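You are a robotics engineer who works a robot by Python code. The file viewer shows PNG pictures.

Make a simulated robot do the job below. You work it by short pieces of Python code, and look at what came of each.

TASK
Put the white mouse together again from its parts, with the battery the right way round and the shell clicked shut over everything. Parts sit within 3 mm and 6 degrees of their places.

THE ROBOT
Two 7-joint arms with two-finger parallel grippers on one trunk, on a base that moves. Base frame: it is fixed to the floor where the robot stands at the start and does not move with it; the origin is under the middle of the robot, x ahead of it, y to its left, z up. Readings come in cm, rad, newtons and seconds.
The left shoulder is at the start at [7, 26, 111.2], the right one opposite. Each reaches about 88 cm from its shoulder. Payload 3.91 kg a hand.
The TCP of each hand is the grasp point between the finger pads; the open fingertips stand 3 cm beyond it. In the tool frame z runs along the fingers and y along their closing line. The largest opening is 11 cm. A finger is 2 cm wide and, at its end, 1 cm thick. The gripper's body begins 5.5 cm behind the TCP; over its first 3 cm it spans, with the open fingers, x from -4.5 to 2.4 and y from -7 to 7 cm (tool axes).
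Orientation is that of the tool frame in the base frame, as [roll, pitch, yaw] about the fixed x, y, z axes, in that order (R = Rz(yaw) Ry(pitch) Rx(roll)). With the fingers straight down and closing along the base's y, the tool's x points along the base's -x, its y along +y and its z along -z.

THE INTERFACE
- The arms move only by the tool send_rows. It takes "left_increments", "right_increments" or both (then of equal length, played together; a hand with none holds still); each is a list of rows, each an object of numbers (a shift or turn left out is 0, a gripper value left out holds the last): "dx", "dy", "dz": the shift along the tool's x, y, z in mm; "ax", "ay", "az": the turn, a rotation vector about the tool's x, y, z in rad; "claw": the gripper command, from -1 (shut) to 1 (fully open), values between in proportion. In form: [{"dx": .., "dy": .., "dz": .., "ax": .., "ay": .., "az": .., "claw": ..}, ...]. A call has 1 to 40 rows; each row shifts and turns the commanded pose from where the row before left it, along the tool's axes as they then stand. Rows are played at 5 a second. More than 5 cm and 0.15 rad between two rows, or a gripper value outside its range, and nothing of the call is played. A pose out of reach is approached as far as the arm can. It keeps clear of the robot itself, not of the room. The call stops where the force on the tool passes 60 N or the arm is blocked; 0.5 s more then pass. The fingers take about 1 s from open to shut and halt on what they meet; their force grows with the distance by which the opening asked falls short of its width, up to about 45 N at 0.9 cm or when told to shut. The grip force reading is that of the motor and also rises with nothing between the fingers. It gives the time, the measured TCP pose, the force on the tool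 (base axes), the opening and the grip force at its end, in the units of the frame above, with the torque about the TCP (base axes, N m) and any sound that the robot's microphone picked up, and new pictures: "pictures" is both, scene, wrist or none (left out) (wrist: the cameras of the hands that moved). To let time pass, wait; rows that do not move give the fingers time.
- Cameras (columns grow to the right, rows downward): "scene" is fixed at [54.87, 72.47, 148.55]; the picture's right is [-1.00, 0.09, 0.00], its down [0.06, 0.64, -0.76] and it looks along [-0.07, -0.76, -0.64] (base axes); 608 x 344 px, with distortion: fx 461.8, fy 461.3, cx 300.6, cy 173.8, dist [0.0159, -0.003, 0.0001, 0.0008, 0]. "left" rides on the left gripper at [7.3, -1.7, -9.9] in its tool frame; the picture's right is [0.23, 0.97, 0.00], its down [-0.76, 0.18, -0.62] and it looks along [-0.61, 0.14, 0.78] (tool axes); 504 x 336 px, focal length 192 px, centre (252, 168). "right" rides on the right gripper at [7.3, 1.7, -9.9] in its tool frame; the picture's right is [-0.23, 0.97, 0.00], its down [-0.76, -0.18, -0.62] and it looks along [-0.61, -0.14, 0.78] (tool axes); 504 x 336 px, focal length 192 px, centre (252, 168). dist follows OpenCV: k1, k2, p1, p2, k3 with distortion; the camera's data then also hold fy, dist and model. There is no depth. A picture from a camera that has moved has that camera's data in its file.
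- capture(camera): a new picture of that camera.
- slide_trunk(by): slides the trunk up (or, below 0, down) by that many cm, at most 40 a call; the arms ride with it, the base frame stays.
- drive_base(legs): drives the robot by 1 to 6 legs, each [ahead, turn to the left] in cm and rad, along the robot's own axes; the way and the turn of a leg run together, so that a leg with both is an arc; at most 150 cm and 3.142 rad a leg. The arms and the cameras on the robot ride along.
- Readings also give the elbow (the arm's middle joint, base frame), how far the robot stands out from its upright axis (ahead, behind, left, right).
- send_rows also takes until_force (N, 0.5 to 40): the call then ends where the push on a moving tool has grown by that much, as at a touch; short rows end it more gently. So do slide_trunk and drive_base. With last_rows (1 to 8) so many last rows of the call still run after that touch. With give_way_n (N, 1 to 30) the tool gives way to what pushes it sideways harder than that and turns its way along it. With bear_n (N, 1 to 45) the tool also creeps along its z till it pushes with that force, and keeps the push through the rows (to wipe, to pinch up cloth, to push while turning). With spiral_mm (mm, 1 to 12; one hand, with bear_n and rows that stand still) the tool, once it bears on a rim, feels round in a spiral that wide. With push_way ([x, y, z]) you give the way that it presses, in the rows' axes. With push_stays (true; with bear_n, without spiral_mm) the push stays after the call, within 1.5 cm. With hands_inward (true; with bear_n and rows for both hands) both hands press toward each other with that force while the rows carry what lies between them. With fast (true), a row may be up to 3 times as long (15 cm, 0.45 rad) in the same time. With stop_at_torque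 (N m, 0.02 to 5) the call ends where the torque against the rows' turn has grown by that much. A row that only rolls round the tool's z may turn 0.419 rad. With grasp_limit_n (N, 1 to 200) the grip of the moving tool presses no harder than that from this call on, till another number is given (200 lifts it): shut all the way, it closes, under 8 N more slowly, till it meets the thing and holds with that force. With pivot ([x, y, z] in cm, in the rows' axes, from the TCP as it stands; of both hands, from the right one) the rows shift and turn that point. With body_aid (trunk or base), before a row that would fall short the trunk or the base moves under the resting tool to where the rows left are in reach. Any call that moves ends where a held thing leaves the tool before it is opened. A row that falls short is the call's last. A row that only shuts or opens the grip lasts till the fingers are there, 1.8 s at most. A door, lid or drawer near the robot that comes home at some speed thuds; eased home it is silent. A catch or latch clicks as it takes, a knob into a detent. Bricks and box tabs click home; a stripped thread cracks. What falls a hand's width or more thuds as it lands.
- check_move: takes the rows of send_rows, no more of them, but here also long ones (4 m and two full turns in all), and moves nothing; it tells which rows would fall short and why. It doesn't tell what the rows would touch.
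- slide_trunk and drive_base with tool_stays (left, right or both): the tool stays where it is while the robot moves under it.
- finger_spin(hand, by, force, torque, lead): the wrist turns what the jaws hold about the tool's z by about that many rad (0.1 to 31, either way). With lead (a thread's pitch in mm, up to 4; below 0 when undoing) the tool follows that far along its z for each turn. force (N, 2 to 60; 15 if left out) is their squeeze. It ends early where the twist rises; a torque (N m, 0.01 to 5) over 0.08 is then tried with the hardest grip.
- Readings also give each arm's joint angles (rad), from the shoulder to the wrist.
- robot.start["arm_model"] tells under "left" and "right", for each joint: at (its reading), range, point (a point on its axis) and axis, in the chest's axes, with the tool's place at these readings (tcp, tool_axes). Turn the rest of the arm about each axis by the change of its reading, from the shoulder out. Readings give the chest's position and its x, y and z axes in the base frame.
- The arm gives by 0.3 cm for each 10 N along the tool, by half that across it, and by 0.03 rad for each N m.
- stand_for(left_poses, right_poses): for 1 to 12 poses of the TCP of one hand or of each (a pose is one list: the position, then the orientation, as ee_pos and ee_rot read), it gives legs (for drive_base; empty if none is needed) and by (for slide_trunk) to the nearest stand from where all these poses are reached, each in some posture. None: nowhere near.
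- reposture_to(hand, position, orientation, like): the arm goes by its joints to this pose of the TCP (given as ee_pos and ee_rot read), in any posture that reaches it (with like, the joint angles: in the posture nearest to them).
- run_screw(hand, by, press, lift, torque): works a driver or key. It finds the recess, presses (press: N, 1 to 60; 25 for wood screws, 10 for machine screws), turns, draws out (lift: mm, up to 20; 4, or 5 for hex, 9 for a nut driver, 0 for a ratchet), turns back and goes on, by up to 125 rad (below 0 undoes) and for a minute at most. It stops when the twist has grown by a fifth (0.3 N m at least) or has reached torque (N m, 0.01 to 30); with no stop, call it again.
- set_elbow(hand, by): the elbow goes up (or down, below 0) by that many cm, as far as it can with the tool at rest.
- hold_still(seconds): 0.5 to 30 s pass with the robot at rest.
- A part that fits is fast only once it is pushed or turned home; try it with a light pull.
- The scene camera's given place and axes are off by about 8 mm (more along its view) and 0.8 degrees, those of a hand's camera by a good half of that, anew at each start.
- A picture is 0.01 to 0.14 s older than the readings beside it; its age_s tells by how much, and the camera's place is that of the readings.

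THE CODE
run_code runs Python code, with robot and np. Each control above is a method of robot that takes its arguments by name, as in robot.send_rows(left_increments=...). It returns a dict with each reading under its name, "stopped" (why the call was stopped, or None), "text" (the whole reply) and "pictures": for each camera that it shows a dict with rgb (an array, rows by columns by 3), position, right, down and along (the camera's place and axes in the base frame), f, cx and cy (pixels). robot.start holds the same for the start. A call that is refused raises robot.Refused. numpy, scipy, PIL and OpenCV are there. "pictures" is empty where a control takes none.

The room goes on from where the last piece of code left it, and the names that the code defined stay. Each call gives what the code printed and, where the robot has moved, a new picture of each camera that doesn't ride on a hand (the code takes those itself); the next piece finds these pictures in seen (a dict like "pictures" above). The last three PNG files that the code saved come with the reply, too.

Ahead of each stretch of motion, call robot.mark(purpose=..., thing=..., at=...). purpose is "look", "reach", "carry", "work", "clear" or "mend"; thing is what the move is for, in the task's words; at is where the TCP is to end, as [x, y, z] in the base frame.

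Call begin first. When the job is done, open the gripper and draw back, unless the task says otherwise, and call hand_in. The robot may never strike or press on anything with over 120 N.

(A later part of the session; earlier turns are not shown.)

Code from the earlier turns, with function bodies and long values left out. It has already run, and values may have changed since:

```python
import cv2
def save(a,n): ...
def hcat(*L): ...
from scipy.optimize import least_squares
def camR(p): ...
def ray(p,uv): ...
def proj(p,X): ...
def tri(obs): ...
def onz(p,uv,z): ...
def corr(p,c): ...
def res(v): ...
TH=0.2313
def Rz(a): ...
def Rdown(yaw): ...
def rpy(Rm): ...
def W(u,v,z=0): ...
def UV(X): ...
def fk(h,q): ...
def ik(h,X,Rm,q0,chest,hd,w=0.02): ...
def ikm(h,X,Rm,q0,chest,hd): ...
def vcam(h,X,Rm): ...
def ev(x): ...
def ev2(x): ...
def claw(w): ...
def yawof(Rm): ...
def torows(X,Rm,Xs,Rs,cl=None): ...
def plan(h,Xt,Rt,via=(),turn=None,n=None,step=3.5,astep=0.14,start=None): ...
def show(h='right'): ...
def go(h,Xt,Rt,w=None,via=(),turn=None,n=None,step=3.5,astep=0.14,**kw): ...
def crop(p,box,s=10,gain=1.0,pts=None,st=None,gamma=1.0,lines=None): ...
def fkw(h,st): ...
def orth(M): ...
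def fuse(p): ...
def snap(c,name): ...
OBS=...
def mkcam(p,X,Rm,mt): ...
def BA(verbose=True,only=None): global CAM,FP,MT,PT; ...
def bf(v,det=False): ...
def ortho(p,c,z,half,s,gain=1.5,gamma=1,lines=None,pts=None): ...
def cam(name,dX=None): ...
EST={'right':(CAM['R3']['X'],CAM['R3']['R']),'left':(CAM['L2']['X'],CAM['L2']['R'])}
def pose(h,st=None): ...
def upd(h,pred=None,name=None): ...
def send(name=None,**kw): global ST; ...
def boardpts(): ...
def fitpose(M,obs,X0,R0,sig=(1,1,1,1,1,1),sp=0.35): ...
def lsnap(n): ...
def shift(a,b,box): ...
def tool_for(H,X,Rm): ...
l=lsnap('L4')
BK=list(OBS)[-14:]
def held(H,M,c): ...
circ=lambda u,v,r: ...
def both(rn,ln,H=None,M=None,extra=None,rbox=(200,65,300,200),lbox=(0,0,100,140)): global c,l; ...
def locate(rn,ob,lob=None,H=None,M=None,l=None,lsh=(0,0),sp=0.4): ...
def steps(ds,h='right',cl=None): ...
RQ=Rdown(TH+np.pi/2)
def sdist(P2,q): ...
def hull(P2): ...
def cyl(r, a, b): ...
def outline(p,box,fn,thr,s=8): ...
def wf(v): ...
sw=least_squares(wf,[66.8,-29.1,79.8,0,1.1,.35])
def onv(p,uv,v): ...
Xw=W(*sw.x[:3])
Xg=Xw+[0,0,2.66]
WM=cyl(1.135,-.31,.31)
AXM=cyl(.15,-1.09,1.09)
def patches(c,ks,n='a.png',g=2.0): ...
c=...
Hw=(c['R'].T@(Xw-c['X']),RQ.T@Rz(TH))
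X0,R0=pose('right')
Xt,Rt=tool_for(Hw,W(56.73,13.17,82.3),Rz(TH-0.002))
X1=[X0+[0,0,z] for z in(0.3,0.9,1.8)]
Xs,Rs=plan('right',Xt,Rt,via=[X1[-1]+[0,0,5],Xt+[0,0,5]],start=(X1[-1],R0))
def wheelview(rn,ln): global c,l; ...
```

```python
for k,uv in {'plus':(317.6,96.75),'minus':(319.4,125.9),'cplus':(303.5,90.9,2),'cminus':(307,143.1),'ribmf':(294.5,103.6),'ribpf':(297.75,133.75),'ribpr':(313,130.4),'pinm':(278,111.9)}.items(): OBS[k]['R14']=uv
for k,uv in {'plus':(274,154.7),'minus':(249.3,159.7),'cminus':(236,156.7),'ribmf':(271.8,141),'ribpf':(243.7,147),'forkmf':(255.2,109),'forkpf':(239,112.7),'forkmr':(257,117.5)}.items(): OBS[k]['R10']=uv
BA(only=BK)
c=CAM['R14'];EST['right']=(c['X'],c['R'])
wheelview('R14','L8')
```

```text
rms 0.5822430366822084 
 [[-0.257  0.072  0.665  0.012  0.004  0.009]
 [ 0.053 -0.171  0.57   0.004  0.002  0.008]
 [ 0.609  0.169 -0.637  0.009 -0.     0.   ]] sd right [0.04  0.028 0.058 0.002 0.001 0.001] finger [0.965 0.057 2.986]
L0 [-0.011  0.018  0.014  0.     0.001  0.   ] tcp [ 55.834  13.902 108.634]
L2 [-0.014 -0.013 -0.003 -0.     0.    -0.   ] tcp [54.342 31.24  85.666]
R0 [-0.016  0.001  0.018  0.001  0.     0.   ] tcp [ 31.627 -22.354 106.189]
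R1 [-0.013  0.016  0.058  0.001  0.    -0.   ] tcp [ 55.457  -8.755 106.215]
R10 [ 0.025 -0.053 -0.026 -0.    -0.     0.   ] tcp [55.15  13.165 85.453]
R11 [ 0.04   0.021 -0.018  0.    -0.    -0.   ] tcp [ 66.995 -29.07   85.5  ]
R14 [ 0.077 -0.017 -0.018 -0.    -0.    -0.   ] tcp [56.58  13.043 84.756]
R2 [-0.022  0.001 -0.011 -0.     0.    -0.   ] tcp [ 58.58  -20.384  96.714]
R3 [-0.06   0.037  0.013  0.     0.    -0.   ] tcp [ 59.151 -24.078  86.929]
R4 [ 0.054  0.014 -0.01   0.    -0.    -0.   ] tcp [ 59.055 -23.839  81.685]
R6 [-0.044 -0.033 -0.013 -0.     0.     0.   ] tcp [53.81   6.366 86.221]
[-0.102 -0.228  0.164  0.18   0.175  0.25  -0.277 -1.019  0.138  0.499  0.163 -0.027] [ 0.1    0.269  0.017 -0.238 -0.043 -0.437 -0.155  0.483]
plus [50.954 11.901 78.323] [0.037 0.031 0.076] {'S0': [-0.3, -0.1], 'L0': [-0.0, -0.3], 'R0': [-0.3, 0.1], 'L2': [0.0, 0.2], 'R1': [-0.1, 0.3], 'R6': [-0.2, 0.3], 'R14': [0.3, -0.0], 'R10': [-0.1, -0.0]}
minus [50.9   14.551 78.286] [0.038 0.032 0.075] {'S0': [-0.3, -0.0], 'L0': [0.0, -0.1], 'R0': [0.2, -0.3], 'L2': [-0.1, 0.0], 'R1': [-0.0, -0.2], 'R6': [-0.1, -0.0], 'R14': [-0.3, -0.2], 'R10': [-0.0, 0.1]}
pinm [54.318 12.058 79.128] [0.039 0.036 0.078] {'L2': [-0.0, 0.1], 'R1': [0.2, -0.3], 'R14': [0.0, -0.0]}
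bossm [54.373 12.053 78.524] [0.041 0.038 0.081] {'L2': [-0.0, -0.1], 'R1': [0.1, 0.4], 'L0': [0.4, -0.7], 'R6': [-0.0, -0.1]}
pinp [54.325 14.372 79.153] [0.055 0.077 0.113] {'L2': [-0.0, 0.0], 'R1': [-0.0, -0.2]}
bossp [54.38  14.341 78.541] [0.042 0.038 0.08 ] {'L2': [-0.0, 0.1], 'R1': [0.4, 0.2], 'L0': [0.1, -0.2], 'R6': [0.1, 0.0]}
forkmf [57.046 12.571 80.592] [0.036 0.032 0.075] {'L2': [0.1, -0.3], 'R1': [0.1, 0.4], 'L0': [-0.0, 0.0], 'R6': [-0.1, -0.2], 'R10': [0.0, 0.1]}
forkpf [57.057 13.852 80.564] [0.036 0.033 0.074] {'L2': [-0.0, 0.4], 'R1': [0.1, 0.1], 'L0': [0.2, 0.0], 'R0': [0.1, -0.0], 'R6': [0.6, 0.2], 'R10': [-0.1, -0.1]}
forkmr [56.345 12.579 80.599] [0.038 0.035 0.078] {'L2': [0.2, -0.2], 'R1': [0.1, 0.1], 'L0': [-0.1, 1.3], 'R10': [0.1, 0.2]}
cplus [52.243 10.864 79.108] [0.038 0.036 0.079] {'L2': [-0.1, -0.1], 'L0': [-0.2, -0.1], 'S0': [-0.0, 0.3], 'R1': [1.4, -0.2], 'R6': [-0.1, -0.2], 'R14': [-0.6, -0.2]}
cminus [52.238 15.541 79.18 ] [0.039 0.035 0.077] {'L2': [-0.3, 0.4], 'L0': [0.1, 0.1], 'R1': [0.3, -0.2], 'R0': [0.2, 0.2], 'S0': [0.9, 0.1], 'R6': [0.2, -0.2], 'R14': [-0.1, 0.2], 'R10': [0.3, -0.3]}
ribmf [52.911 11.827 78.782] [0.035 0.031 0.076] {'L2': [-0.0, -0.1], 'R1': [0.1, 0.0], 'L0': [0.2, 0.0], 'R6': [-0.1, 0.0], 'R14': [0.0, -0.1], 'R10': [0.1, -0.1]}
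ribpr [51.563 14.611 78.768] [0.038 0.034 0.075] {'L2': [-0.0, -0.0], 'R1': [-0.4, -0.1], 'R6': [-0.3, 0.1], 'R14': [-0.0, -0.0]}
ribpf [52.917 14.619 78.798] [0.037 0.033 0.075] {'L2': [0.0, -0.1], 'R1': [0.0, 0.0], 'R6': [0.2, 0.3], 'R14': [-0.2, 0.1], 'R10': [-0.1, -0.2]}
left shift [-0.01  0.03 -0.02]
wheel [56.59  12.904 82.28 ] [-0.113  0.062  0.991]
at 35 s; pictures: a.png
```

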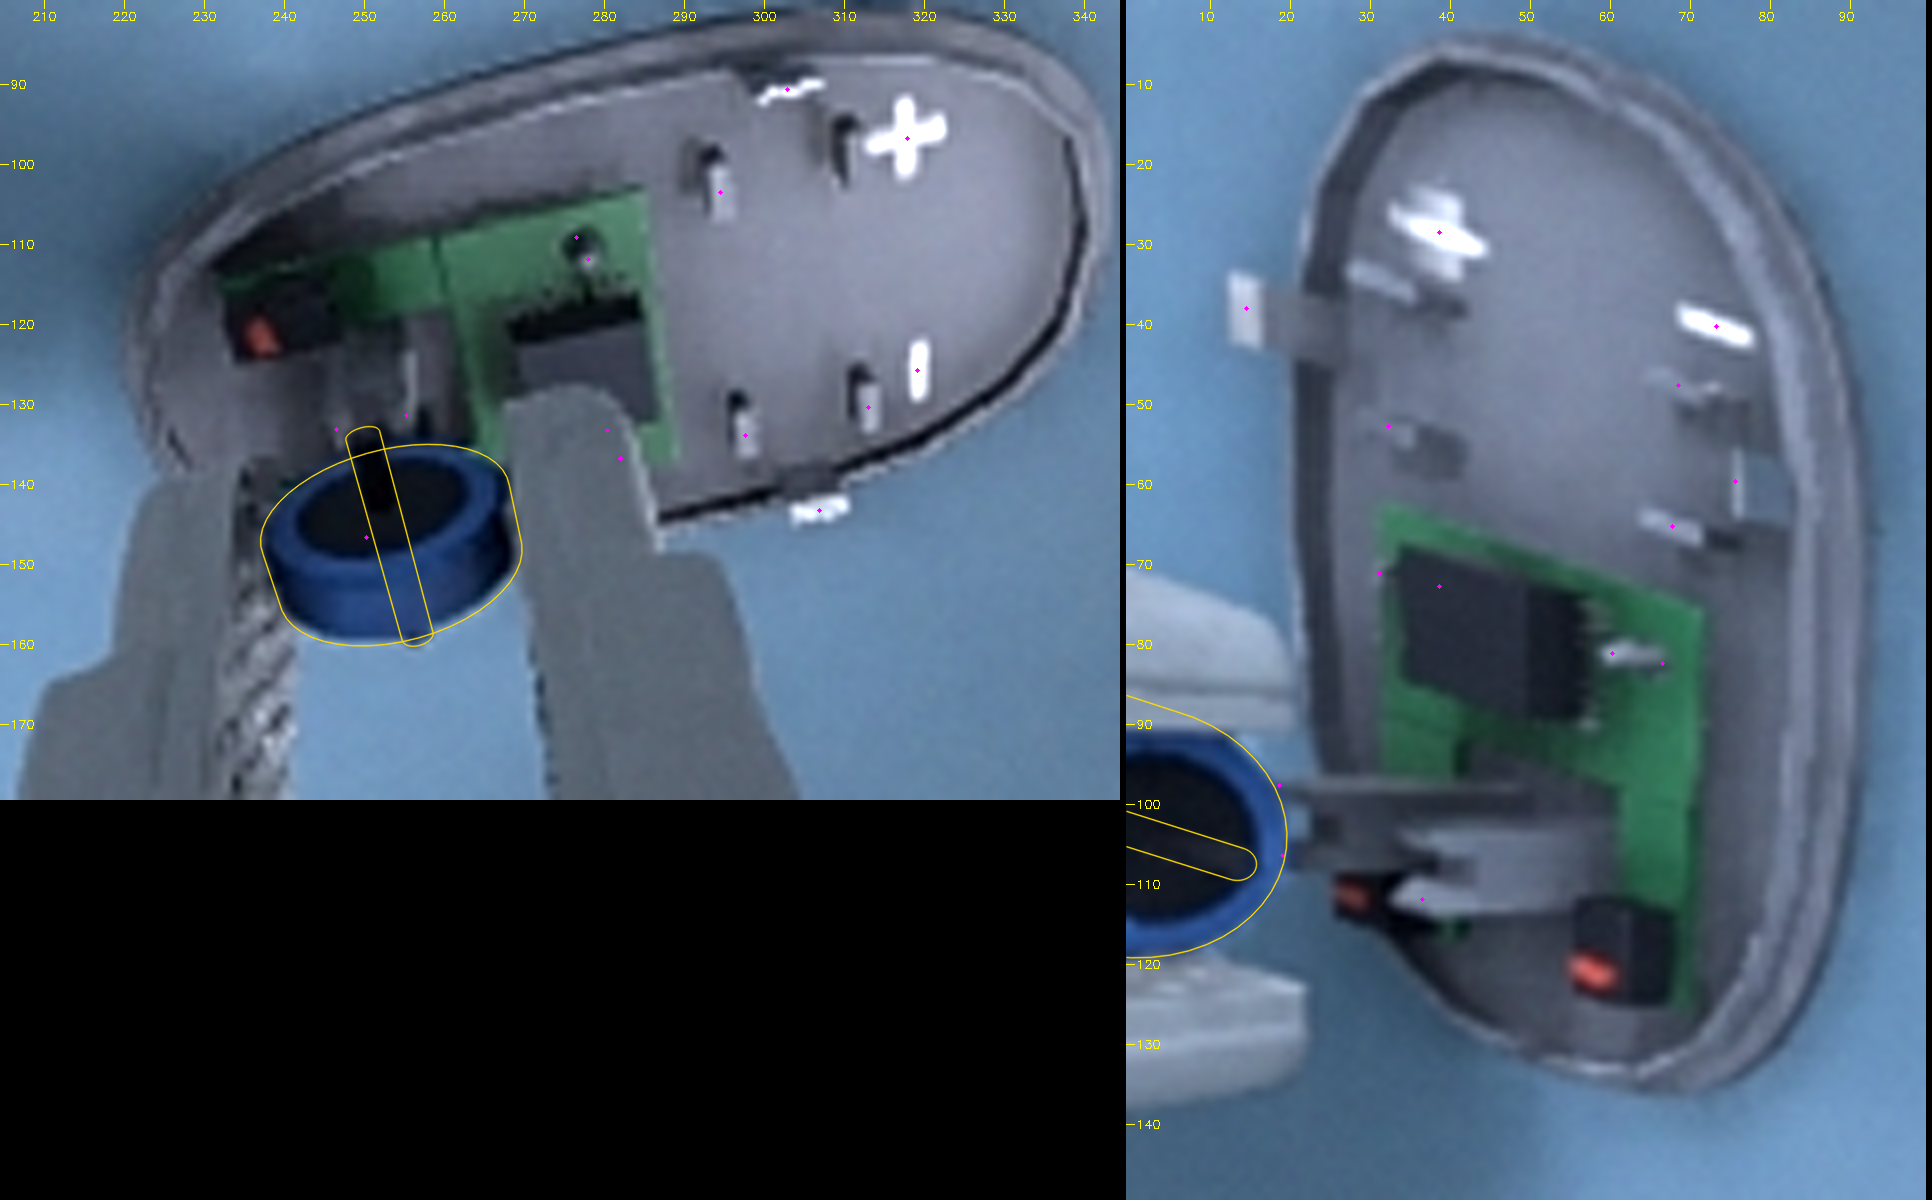

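```python
send(right_increments=steps([(0.06,0.17,-0.1),(0.04,0.10,-0.2)]),name='R15')
def track(ref,new,ks,hw=6):
    """carry the observations of base points from picture ref to picture new"""
    out={};A=CAM[ref];B=CAM[new]
    for k in ks:
        u0=np.array(OBS[k][ref][:2]) if ref in OBS[k] else proj(A,PT[k])[0]
        Xp=onz(A,u0,PT[k][2]);g=np.array([Xp+[a,b,0] for a,b in((-.5,-.5),(.5,-.5),(.5,.5),(-.5,.5))])
        Hm=cv2.getPerspectiveTransform(proj(A,g).astype(np.float32),proj(B,g).astype(np.float32))
        w=dict(rgb=cv2.warpPerspective(A['rgb'].astype(np.float32),Hm,(504,336),flags=cv2.INTER_CUBIC));u1=proj(B,Xp)[0];x,y=np.round(u1).astype(int)
        try: s_=shift(w,B,(x-hw,y-hw,x+hw+1,y+hw+1))
        except Exception as e: continue
        if s_[2]>0.85 and np.abs(s_[:2]).max()<5: out[k]=tuple(u1+s_[:2])
        print(k,s_,end='; ')
    print();return out
TK=['plus','minus','cplus','cminus','ribmf','ribpf','ribpr']
locate('R15',track('R14','R15',TK));wheelview('R15','L9')
```

```text
>> right joints allow a turn about the tool's z of: [0.873, -3.316]
  fused-pred [ 0.045  0.138 -0.007] [ 0.001 -0.     0.   ]
right uvz [56.725 13.451 84.449] yaw-TH 1.5695 z-axis [ 0.004 -0.003 -1.   ] F [-0.12  -0.074  0.5  ] T [-0.014 -0.017  0.03 ] open 2.22 grip 7.2 
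  q [1.813, -0.208, -1.871, 1.712, -1.196, 0.185, 2.094] elbow [ 62.286  -8.3   119.06 ] chest z 111.05 stopped None
plus [0.088 1.15  0.988]; minus [0.007 0.806 0.986]; cplus [0.703 1.045 0.916]; cminus [0.238 0.78  0.967]; ribmf [0.463 1.124 0.926]; ribpf [0.133 0.809 0.97 ]; ribpr [0.035 0.878 0.967]; 
located [56.746 13.361 84.455] delta [ 0.021 -0.09   0.006] res [ 1.2 -0.1 -0.1 -0.3 -2.3 -0.2 -0.1  0.5 -0.2 -0.4 -0.   0.4  0.5  0. ]
left shift [ 0.01  0.02 -0.02]
wheel [56.756 13.224 81.979] [-0.02  -0.071  0.992]
at 35 s; pictures: scene, a.png
```

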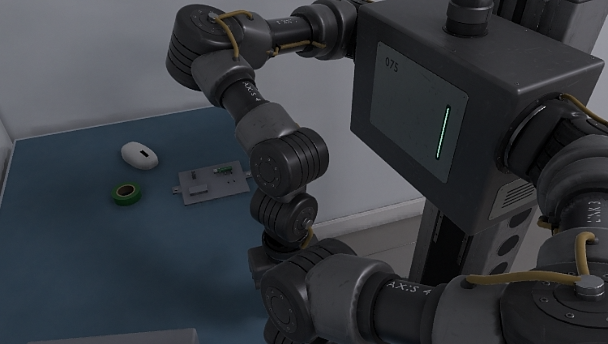

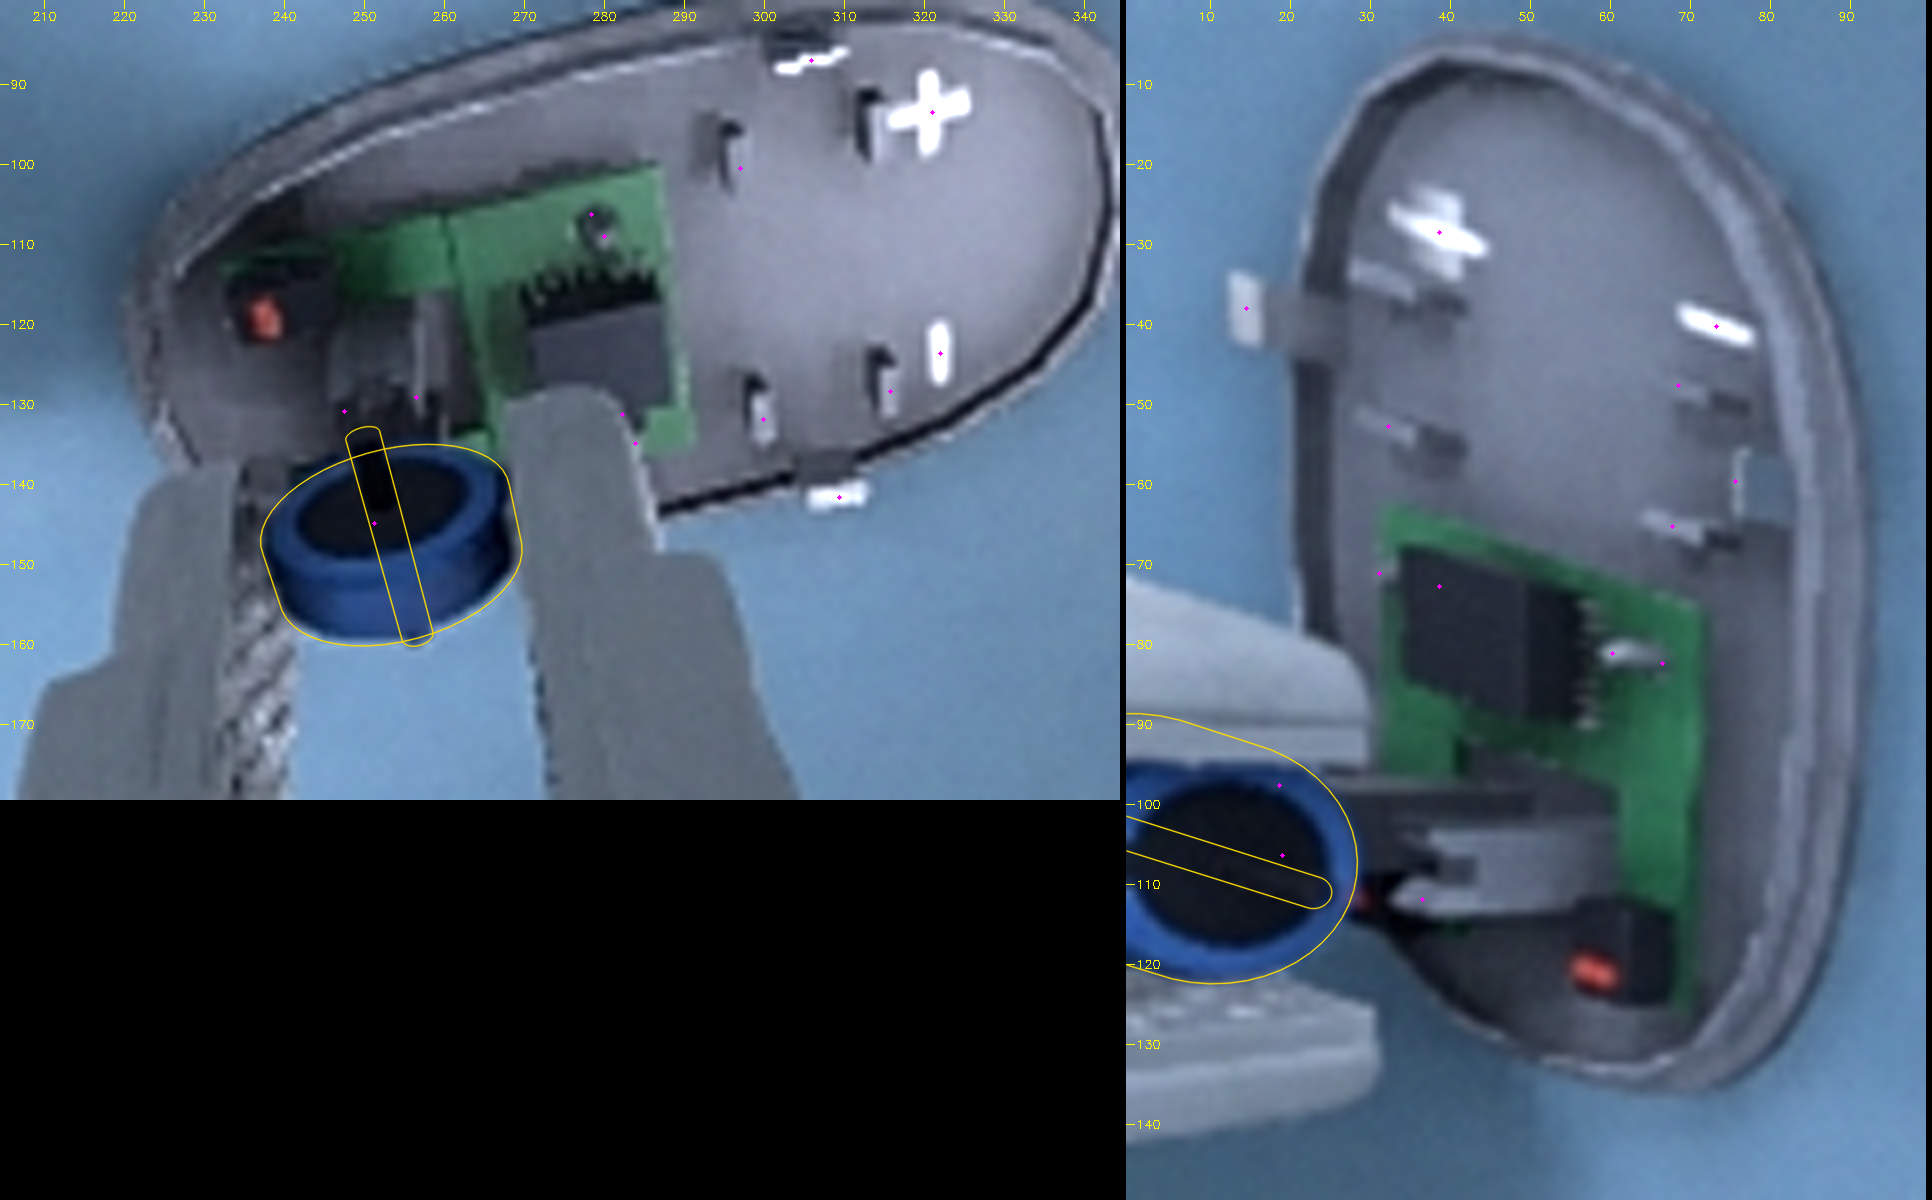

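```python
send(right_increments=steps([(-0.02,0,-0.2),(0,0,-0.3),(0,0,-0.3),(0,0,-0.25)]),until_force=2.5,name='R16')
locate('R16',track('R14','R16',TK));wheelview('R16','L10')
```

```text
>> right joints allow a turn about the tool's z of: [0.873, -3.316]
  fused-pred [0.082 0.046 0.109] [-0.    -0.001 -0.001]
right uvz [56.808 13.407 83.515] yaw-TH 1.5687 z-axis [ 0.005 -0.003 -1.   ] F [-0.206  0.87   0.1  ] T [-0.005 -0.019 -0.01 ] open 2.22 grip 7.2 
  q [1.801, -0.215, -1.895, 1.709, -1.175, 0.171, 2.096] elbow [ 62.043  -7.934 118.52 ] chest z 111.23 stopped None
plus [-2.133  1.147  0.989]; minus [-2.022  0.886  0.978]; cplus [-2.275  1.318  0.909]; cminus [-1.949  0.79   0.962]; ribmf [-2.163  1.101  0.971]; ribpf [-1.949  0.754  0.94 ]; ribpr [-2.087  0.799  0.952]; 
located [56.666 13.342 83.545] delta [-0.141 -0.064  0.031] res [ 0.8  0.1 -0.4 -0.5 -1.3 -0.7  0.1  0.4  0.5 -0.2 -0.1  0.5  0.4  0.2]
left shift [ 0.    0.03 -0.03]
wheel [56.676 13.204 81.069] [-0.185 -0.204  0.986]
at 37 s; pictures: scene, a.png
```

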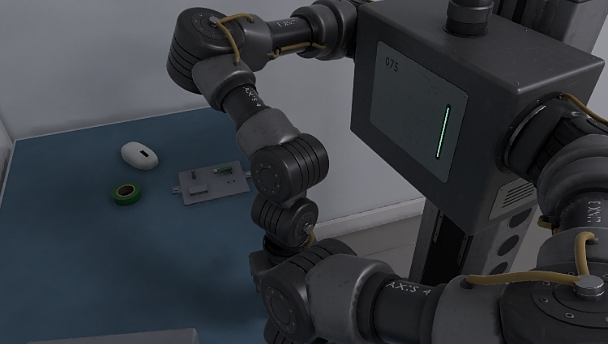

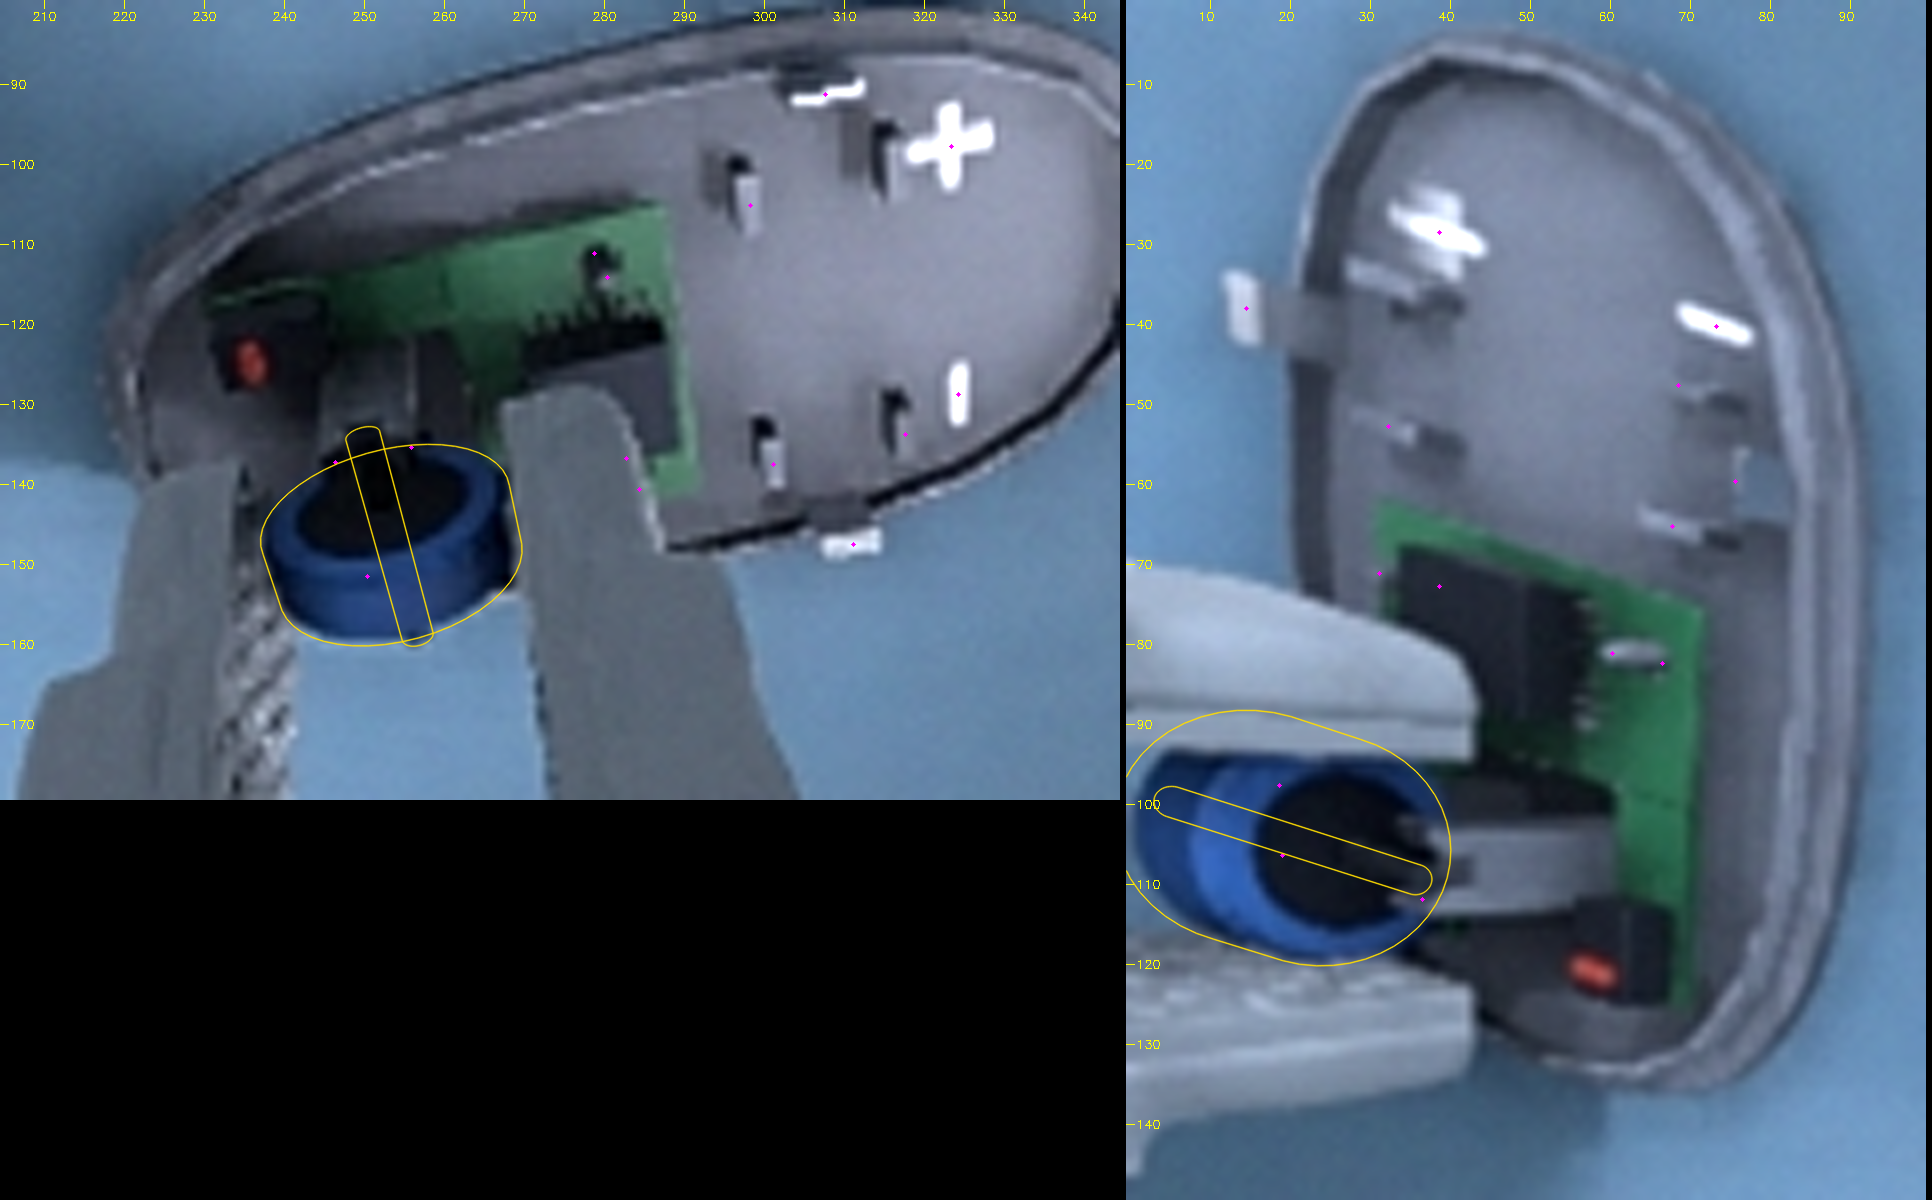

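```python
send(right_increments=steps([(0.02,0,-0.15),(0,0,-0.15)]+[(0,0,-0.1)]*8),until_force=3,name='R17')
locate('R17',track('R14','R17',TK));wheelview('R17','L11')
```

```text
>> right joints allow a turn about the tool's z of: [0.873, -3.316]
>> stopped in row 7 (right hand): the force on the tool changed by as much as was asked; the commanded pose now lies on the row's line, as far along as the tool got
  fused-pred [0.158 0.162 0.368] [ 0.     0.001 -0.   ]
right uvz [56.844 13.505 82.814] yaw-TH 1.5687 z-axis [ 0.003 -0.003 -1.   ] F [-0.069 -0.292  0.1  ] T [ 0.019 -0.005  0.   ] open 2.22 grip 7.2 
  q [1.789, -0.218, -1.906, 1.698, -1.169, 0.161, 2.089] elbow [ 62.101  -8.04  117.99 ] chest z 111.23 stopped stopped in row 7 (right hand): the force on the tool changed by as much as was asked; the commanded pose now lies on the row's line, as far along as the tool got
plus [-1.782  1.591  0.987]; minus [-1.68   1.167  0.973]; cplus [-2.257  2.102  0.942]; cminus [-1.325  0.984  0.973]; ribmf [-1.514  1.646  0.952]; ribpf [-1.334  0.923  0.899]; ribpr [-1.718  1.073  0.889]; 
located [56.748 13.385 82.871] delta [-0.096 -0.119  0.058] res [ 1.   0.2 -0.3 -0.4 -0.1 -1.2 -0.4  0.5  0.2 -0.4 -0.4  0.9  0.6  0.3]
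left shift [ 0.    0.02 -0.02]
wheel [56.755 13.249 80.395] [0.072 0.313 0.979]
at 39 s; pictures: scene, a.png
```

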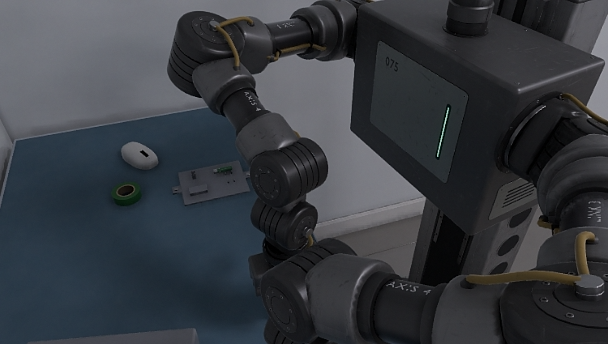

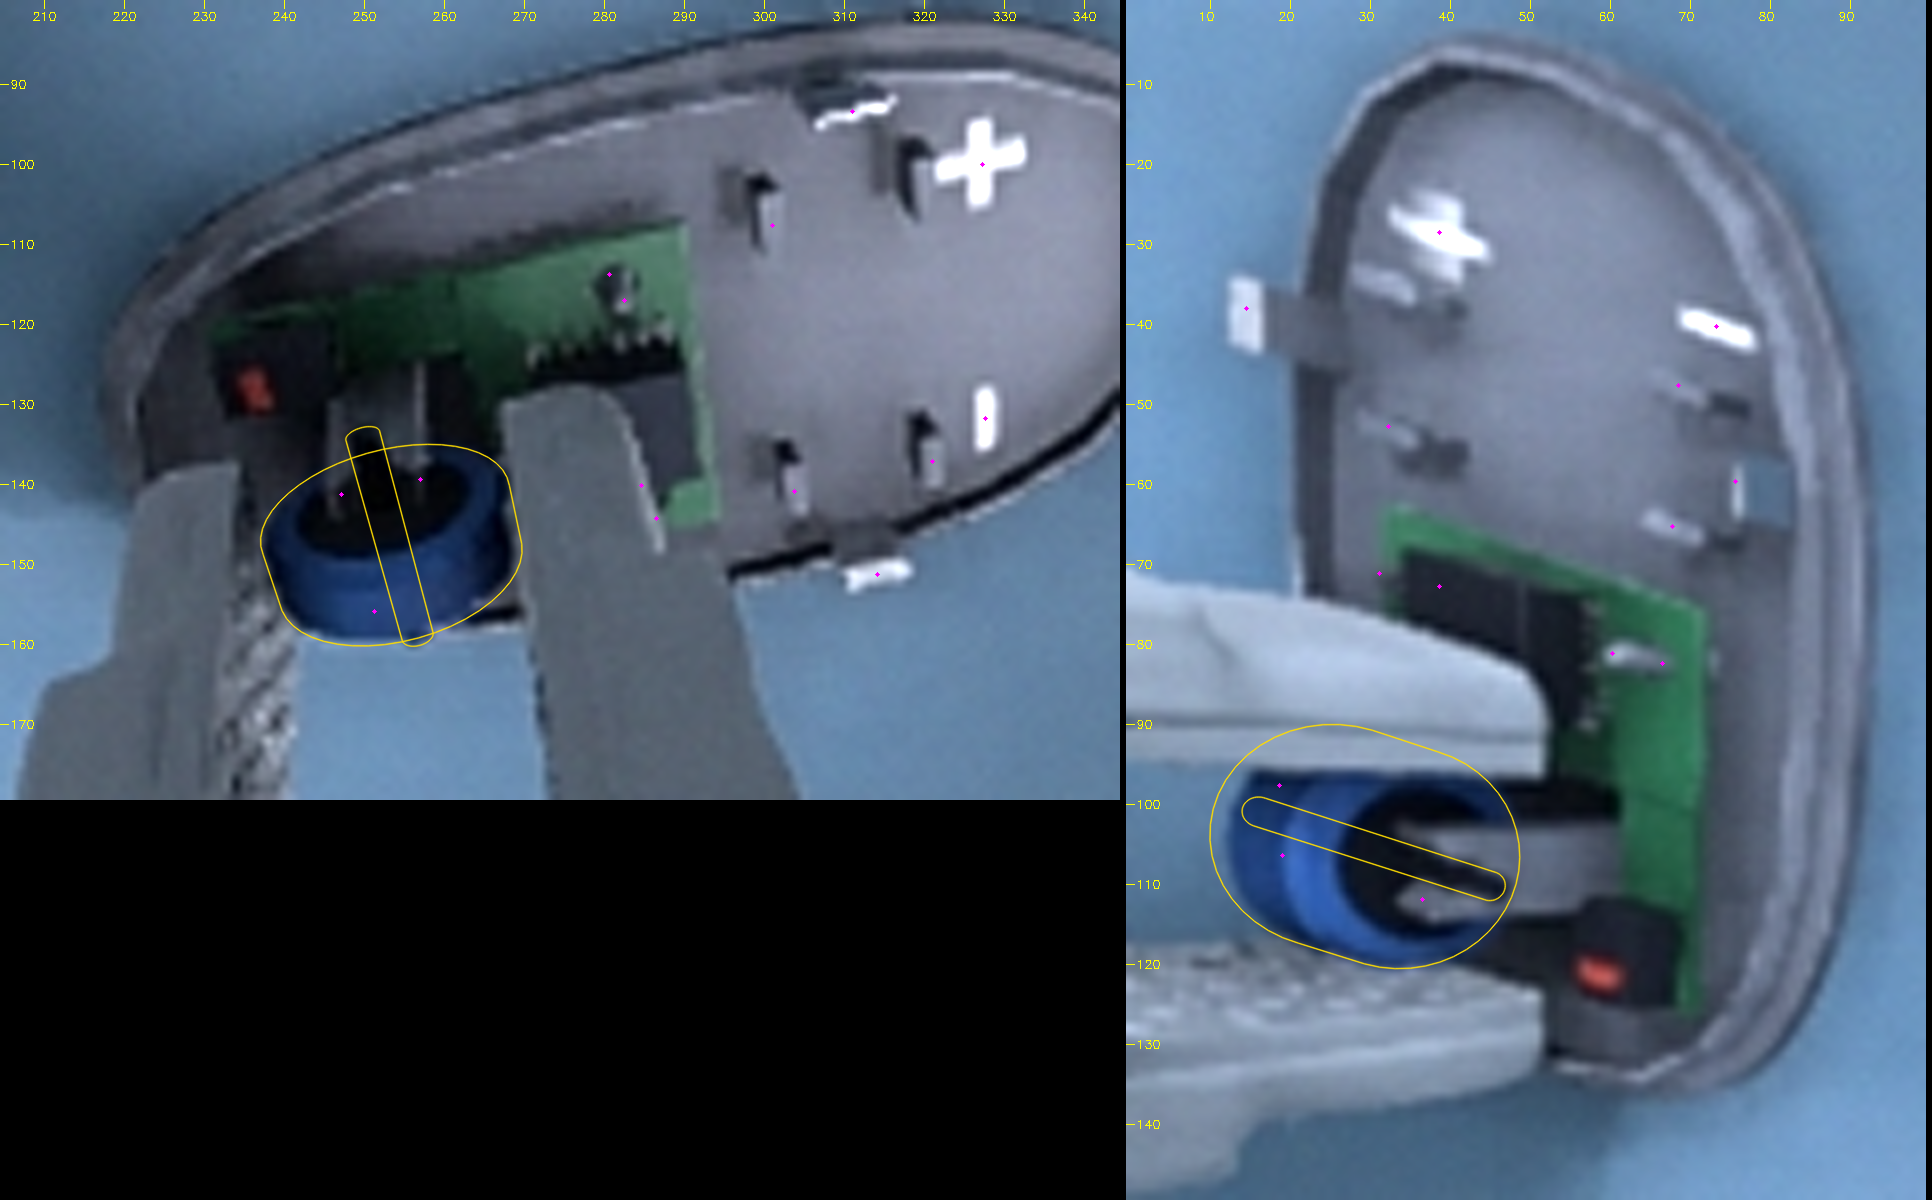

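```python
AO={'R11':np.array([(319.5,105.3),(338.4,100.2),(357.3,95.5),(362.8,94.8),(365.3,98.4),(365.6,102.8),(363.9,107.3),(346.7,111.6),(328.4,116.6),(312,119.8),(309.3,107.7)]),
'R3':np.array([(295.5,84.5),(299.1,117),(309.1,82),(312,115.8),(305.5,122.4)]),
'R4':np.array([(312.3,96.5),(318.3,137.5),(332.1,92.5),(335.1,135.5),(326.5,142.5)]),
'R2':np.array([(274.8,135.5),(294.4,124),(278.4,140.5),(297.8,129.8),(300.2,121.3),(302.8,126.2)])}
def af(v): # local -y is the plus end (as it will lie in the base)
    X=W(*v[:3])+cyl(v[4],-v[5],v[5])@Rz(TH+np.pi/2+v[3]).T
    return np.concatenate([sdist(proj(CAM[k],X),q)/.35 for k,q in AO.items()])
sa=least_squares(af,[59.8,-28.9,78.9,0,.53,2.2]);print(sa.x,np.sqrt(np.diag(np.linalg.inv(sa.jac.T@sa.jac))),np.sqrt(np.mean(sa.fun**2)))
Xa=W(*sa.x[:3]);Ra=Rz(TH+np.pi/2+sa.x[3]);assert np.linalg.norm(sa.x[:3]-[59.8,-28.9,78.9])<0.4
X0,R0=pose('right')
robot.mark(purpose="clear",thing="scroll wheel",at=list(map(float,X0+[0,0,2.5])))
send(right_increments=steps([(0,0,0),(0,0,0),(0,0,0),(0,0,0.4),(0,0,1.0),(0,0,1.1)],cl=[claw(2.9)]*6),name='R18')
l=lsnap('L12')
save(hcat(crop(CAM['R18'],(205,70,345,170),8,1.9),crop(l,(0,0,100,150),8,1.8)),'a.png')
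```

```text
[ 59.912 -28.922  78.96    0.032   0.55    2.162] [0.02  0.007 0.018 0.004 0.007 0.02 ] 0.7270722815457629
>> right joints allow a turn about the tool's z of: [0.873, -3.491]
  fused-pred [ 0.032  0.123 -0.069] [ 0.001 -0.     0.   ]
right uvz [56.78  13.508 85.302] yaw-TH 1.5689 z-axis [ 0.003 -0.002 -1.   ] F [ 0.195 -0.046  0.   ] T [0.022 0.005 0.03 ] open 2.92 grip 0.1 
  q [1.833, -0.206, -1.862, 1.717, -1.196, 0.201, 2.098] elbow [ 62.137  -8.367 119.61 ] chest z 111.23 stopped None
left shift [-0.01  0.03 -0.02]
at 40 s; pictures: scene, a.png
```

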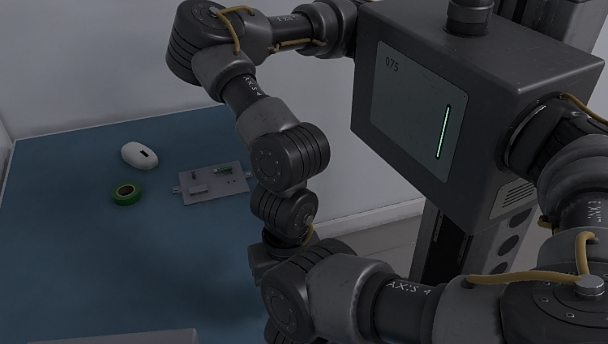

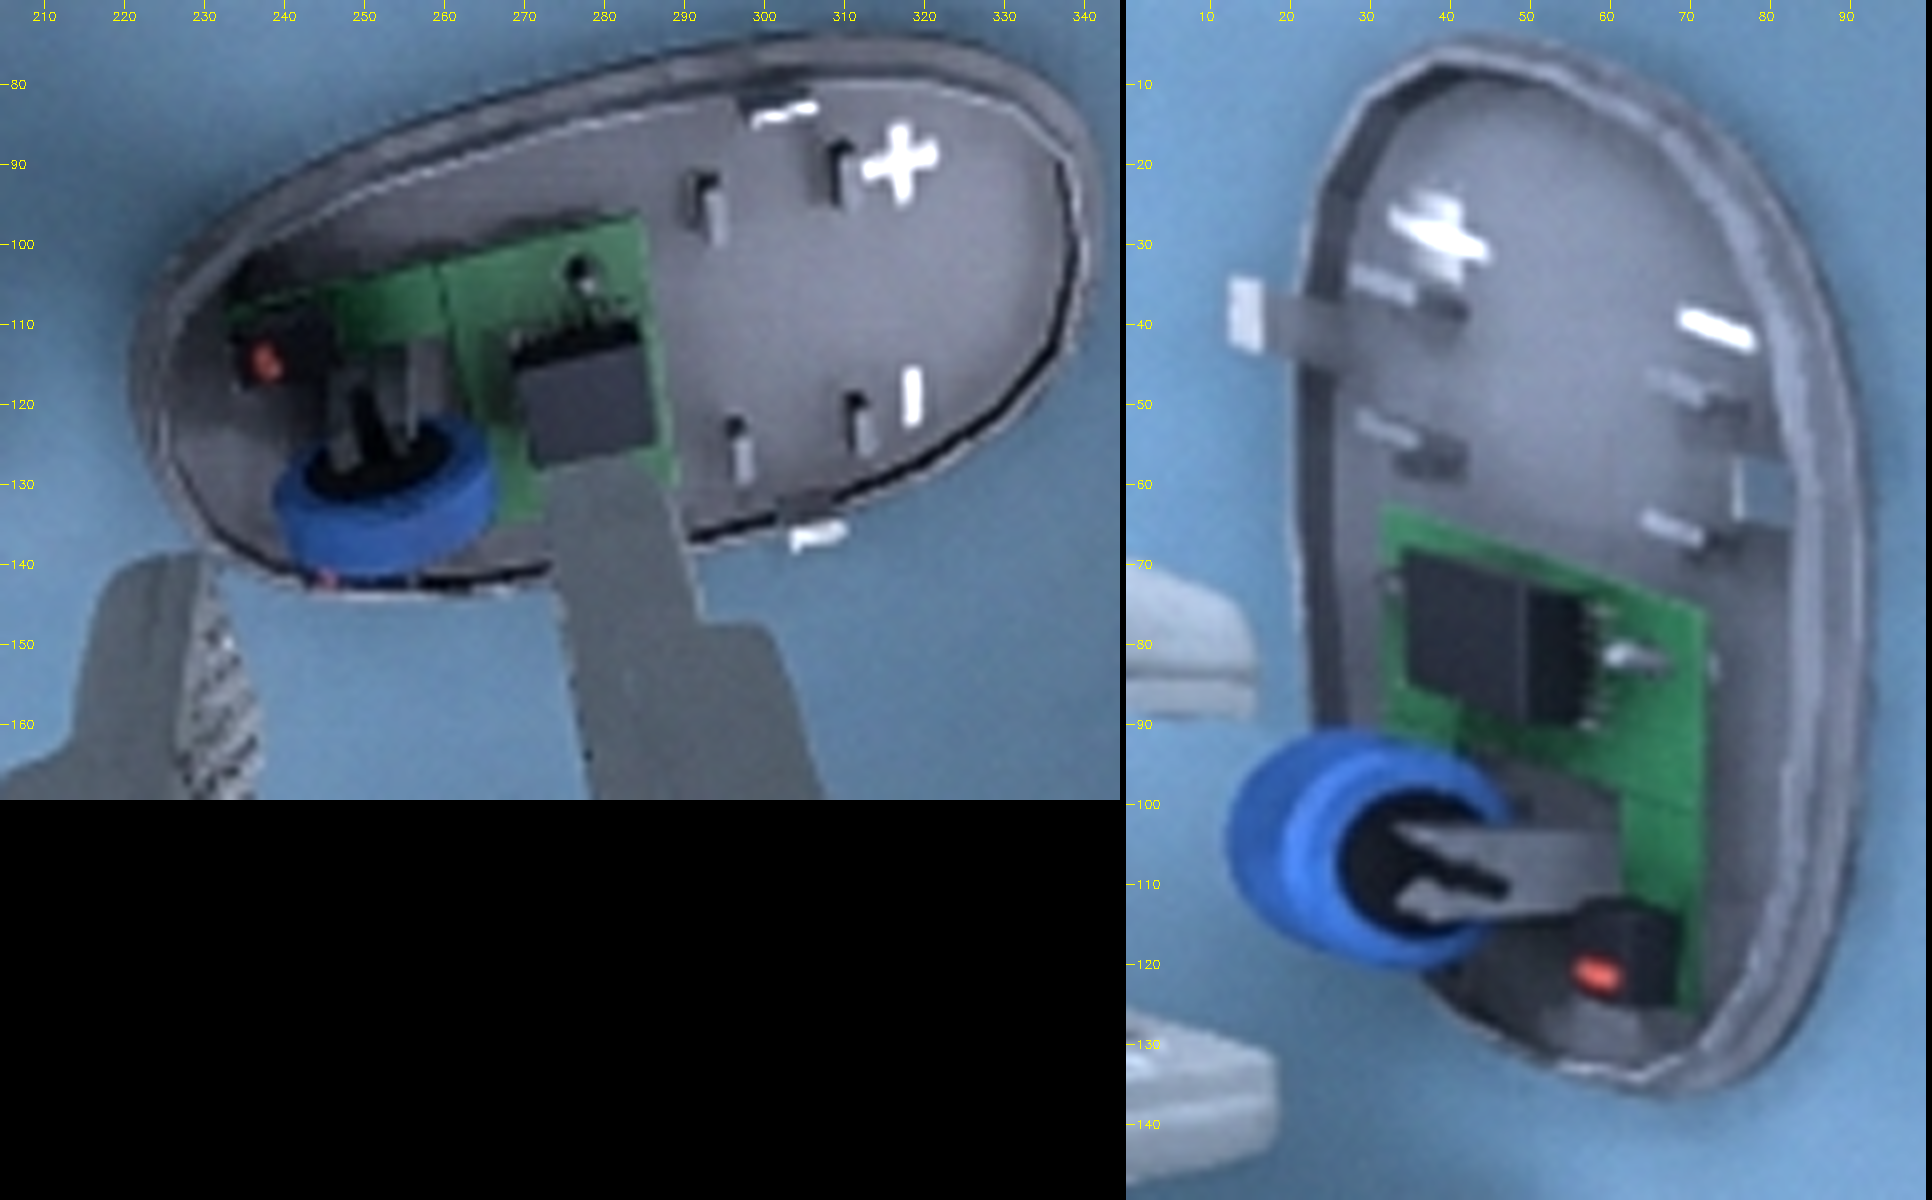

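```python
Xg=Xa+Ra@np.array([0,-1.7,0])+[0,0,2.985-0.2];Rg=Rdown(TH-np.pi+sa.x[3])
X0=pose('right')[0];Xt=Xg+[0,0,1.5]
robot.mark(purpose="reach",thing="battery",at=list(map(float,Xg)))
go('right',Xt,Rg,w=2.2,via=[X0+W(0,-3,4),Xt+[0,0,7],Xt+[0,0,4]],name='R19')
c=CAM['R19'];AM_=cyl(.53,-2.15,2.15)
save(crop(c,(205,105,305,195),11,1.9,gamma=.9,lines=[hull(proj(c,Xa+AM_@Ra.T))]),'b.png')
patches(c,['trayA','trayB','blk1','blk2','screw1','post2','post','batplus'])
```

```text
>> right joints allow a turn about the tool's z of: [3.142, -2.793]
  fused-pred [ 0.191 -0.046  0.03 ] [0.001 0.006 0.004]
right uvz [ 61.802 -28.914  83.275] yaw-TH -3.1059 z-axis [-0.006  0.001 -1.   ] F [ 0.149 -0.241  0.5  ] T [ 0.005  0.019 -0.02 ] open 2.37 grip 0.1 
  q [1.913, 0.974, -2.126, 2.299, -1.244, -0.028, -0.166] elbow [ 56.472 -50.172 117.54 ] chest z 111.27 stopped None
at 44 s; pictures: scene, b.png, a.png
```

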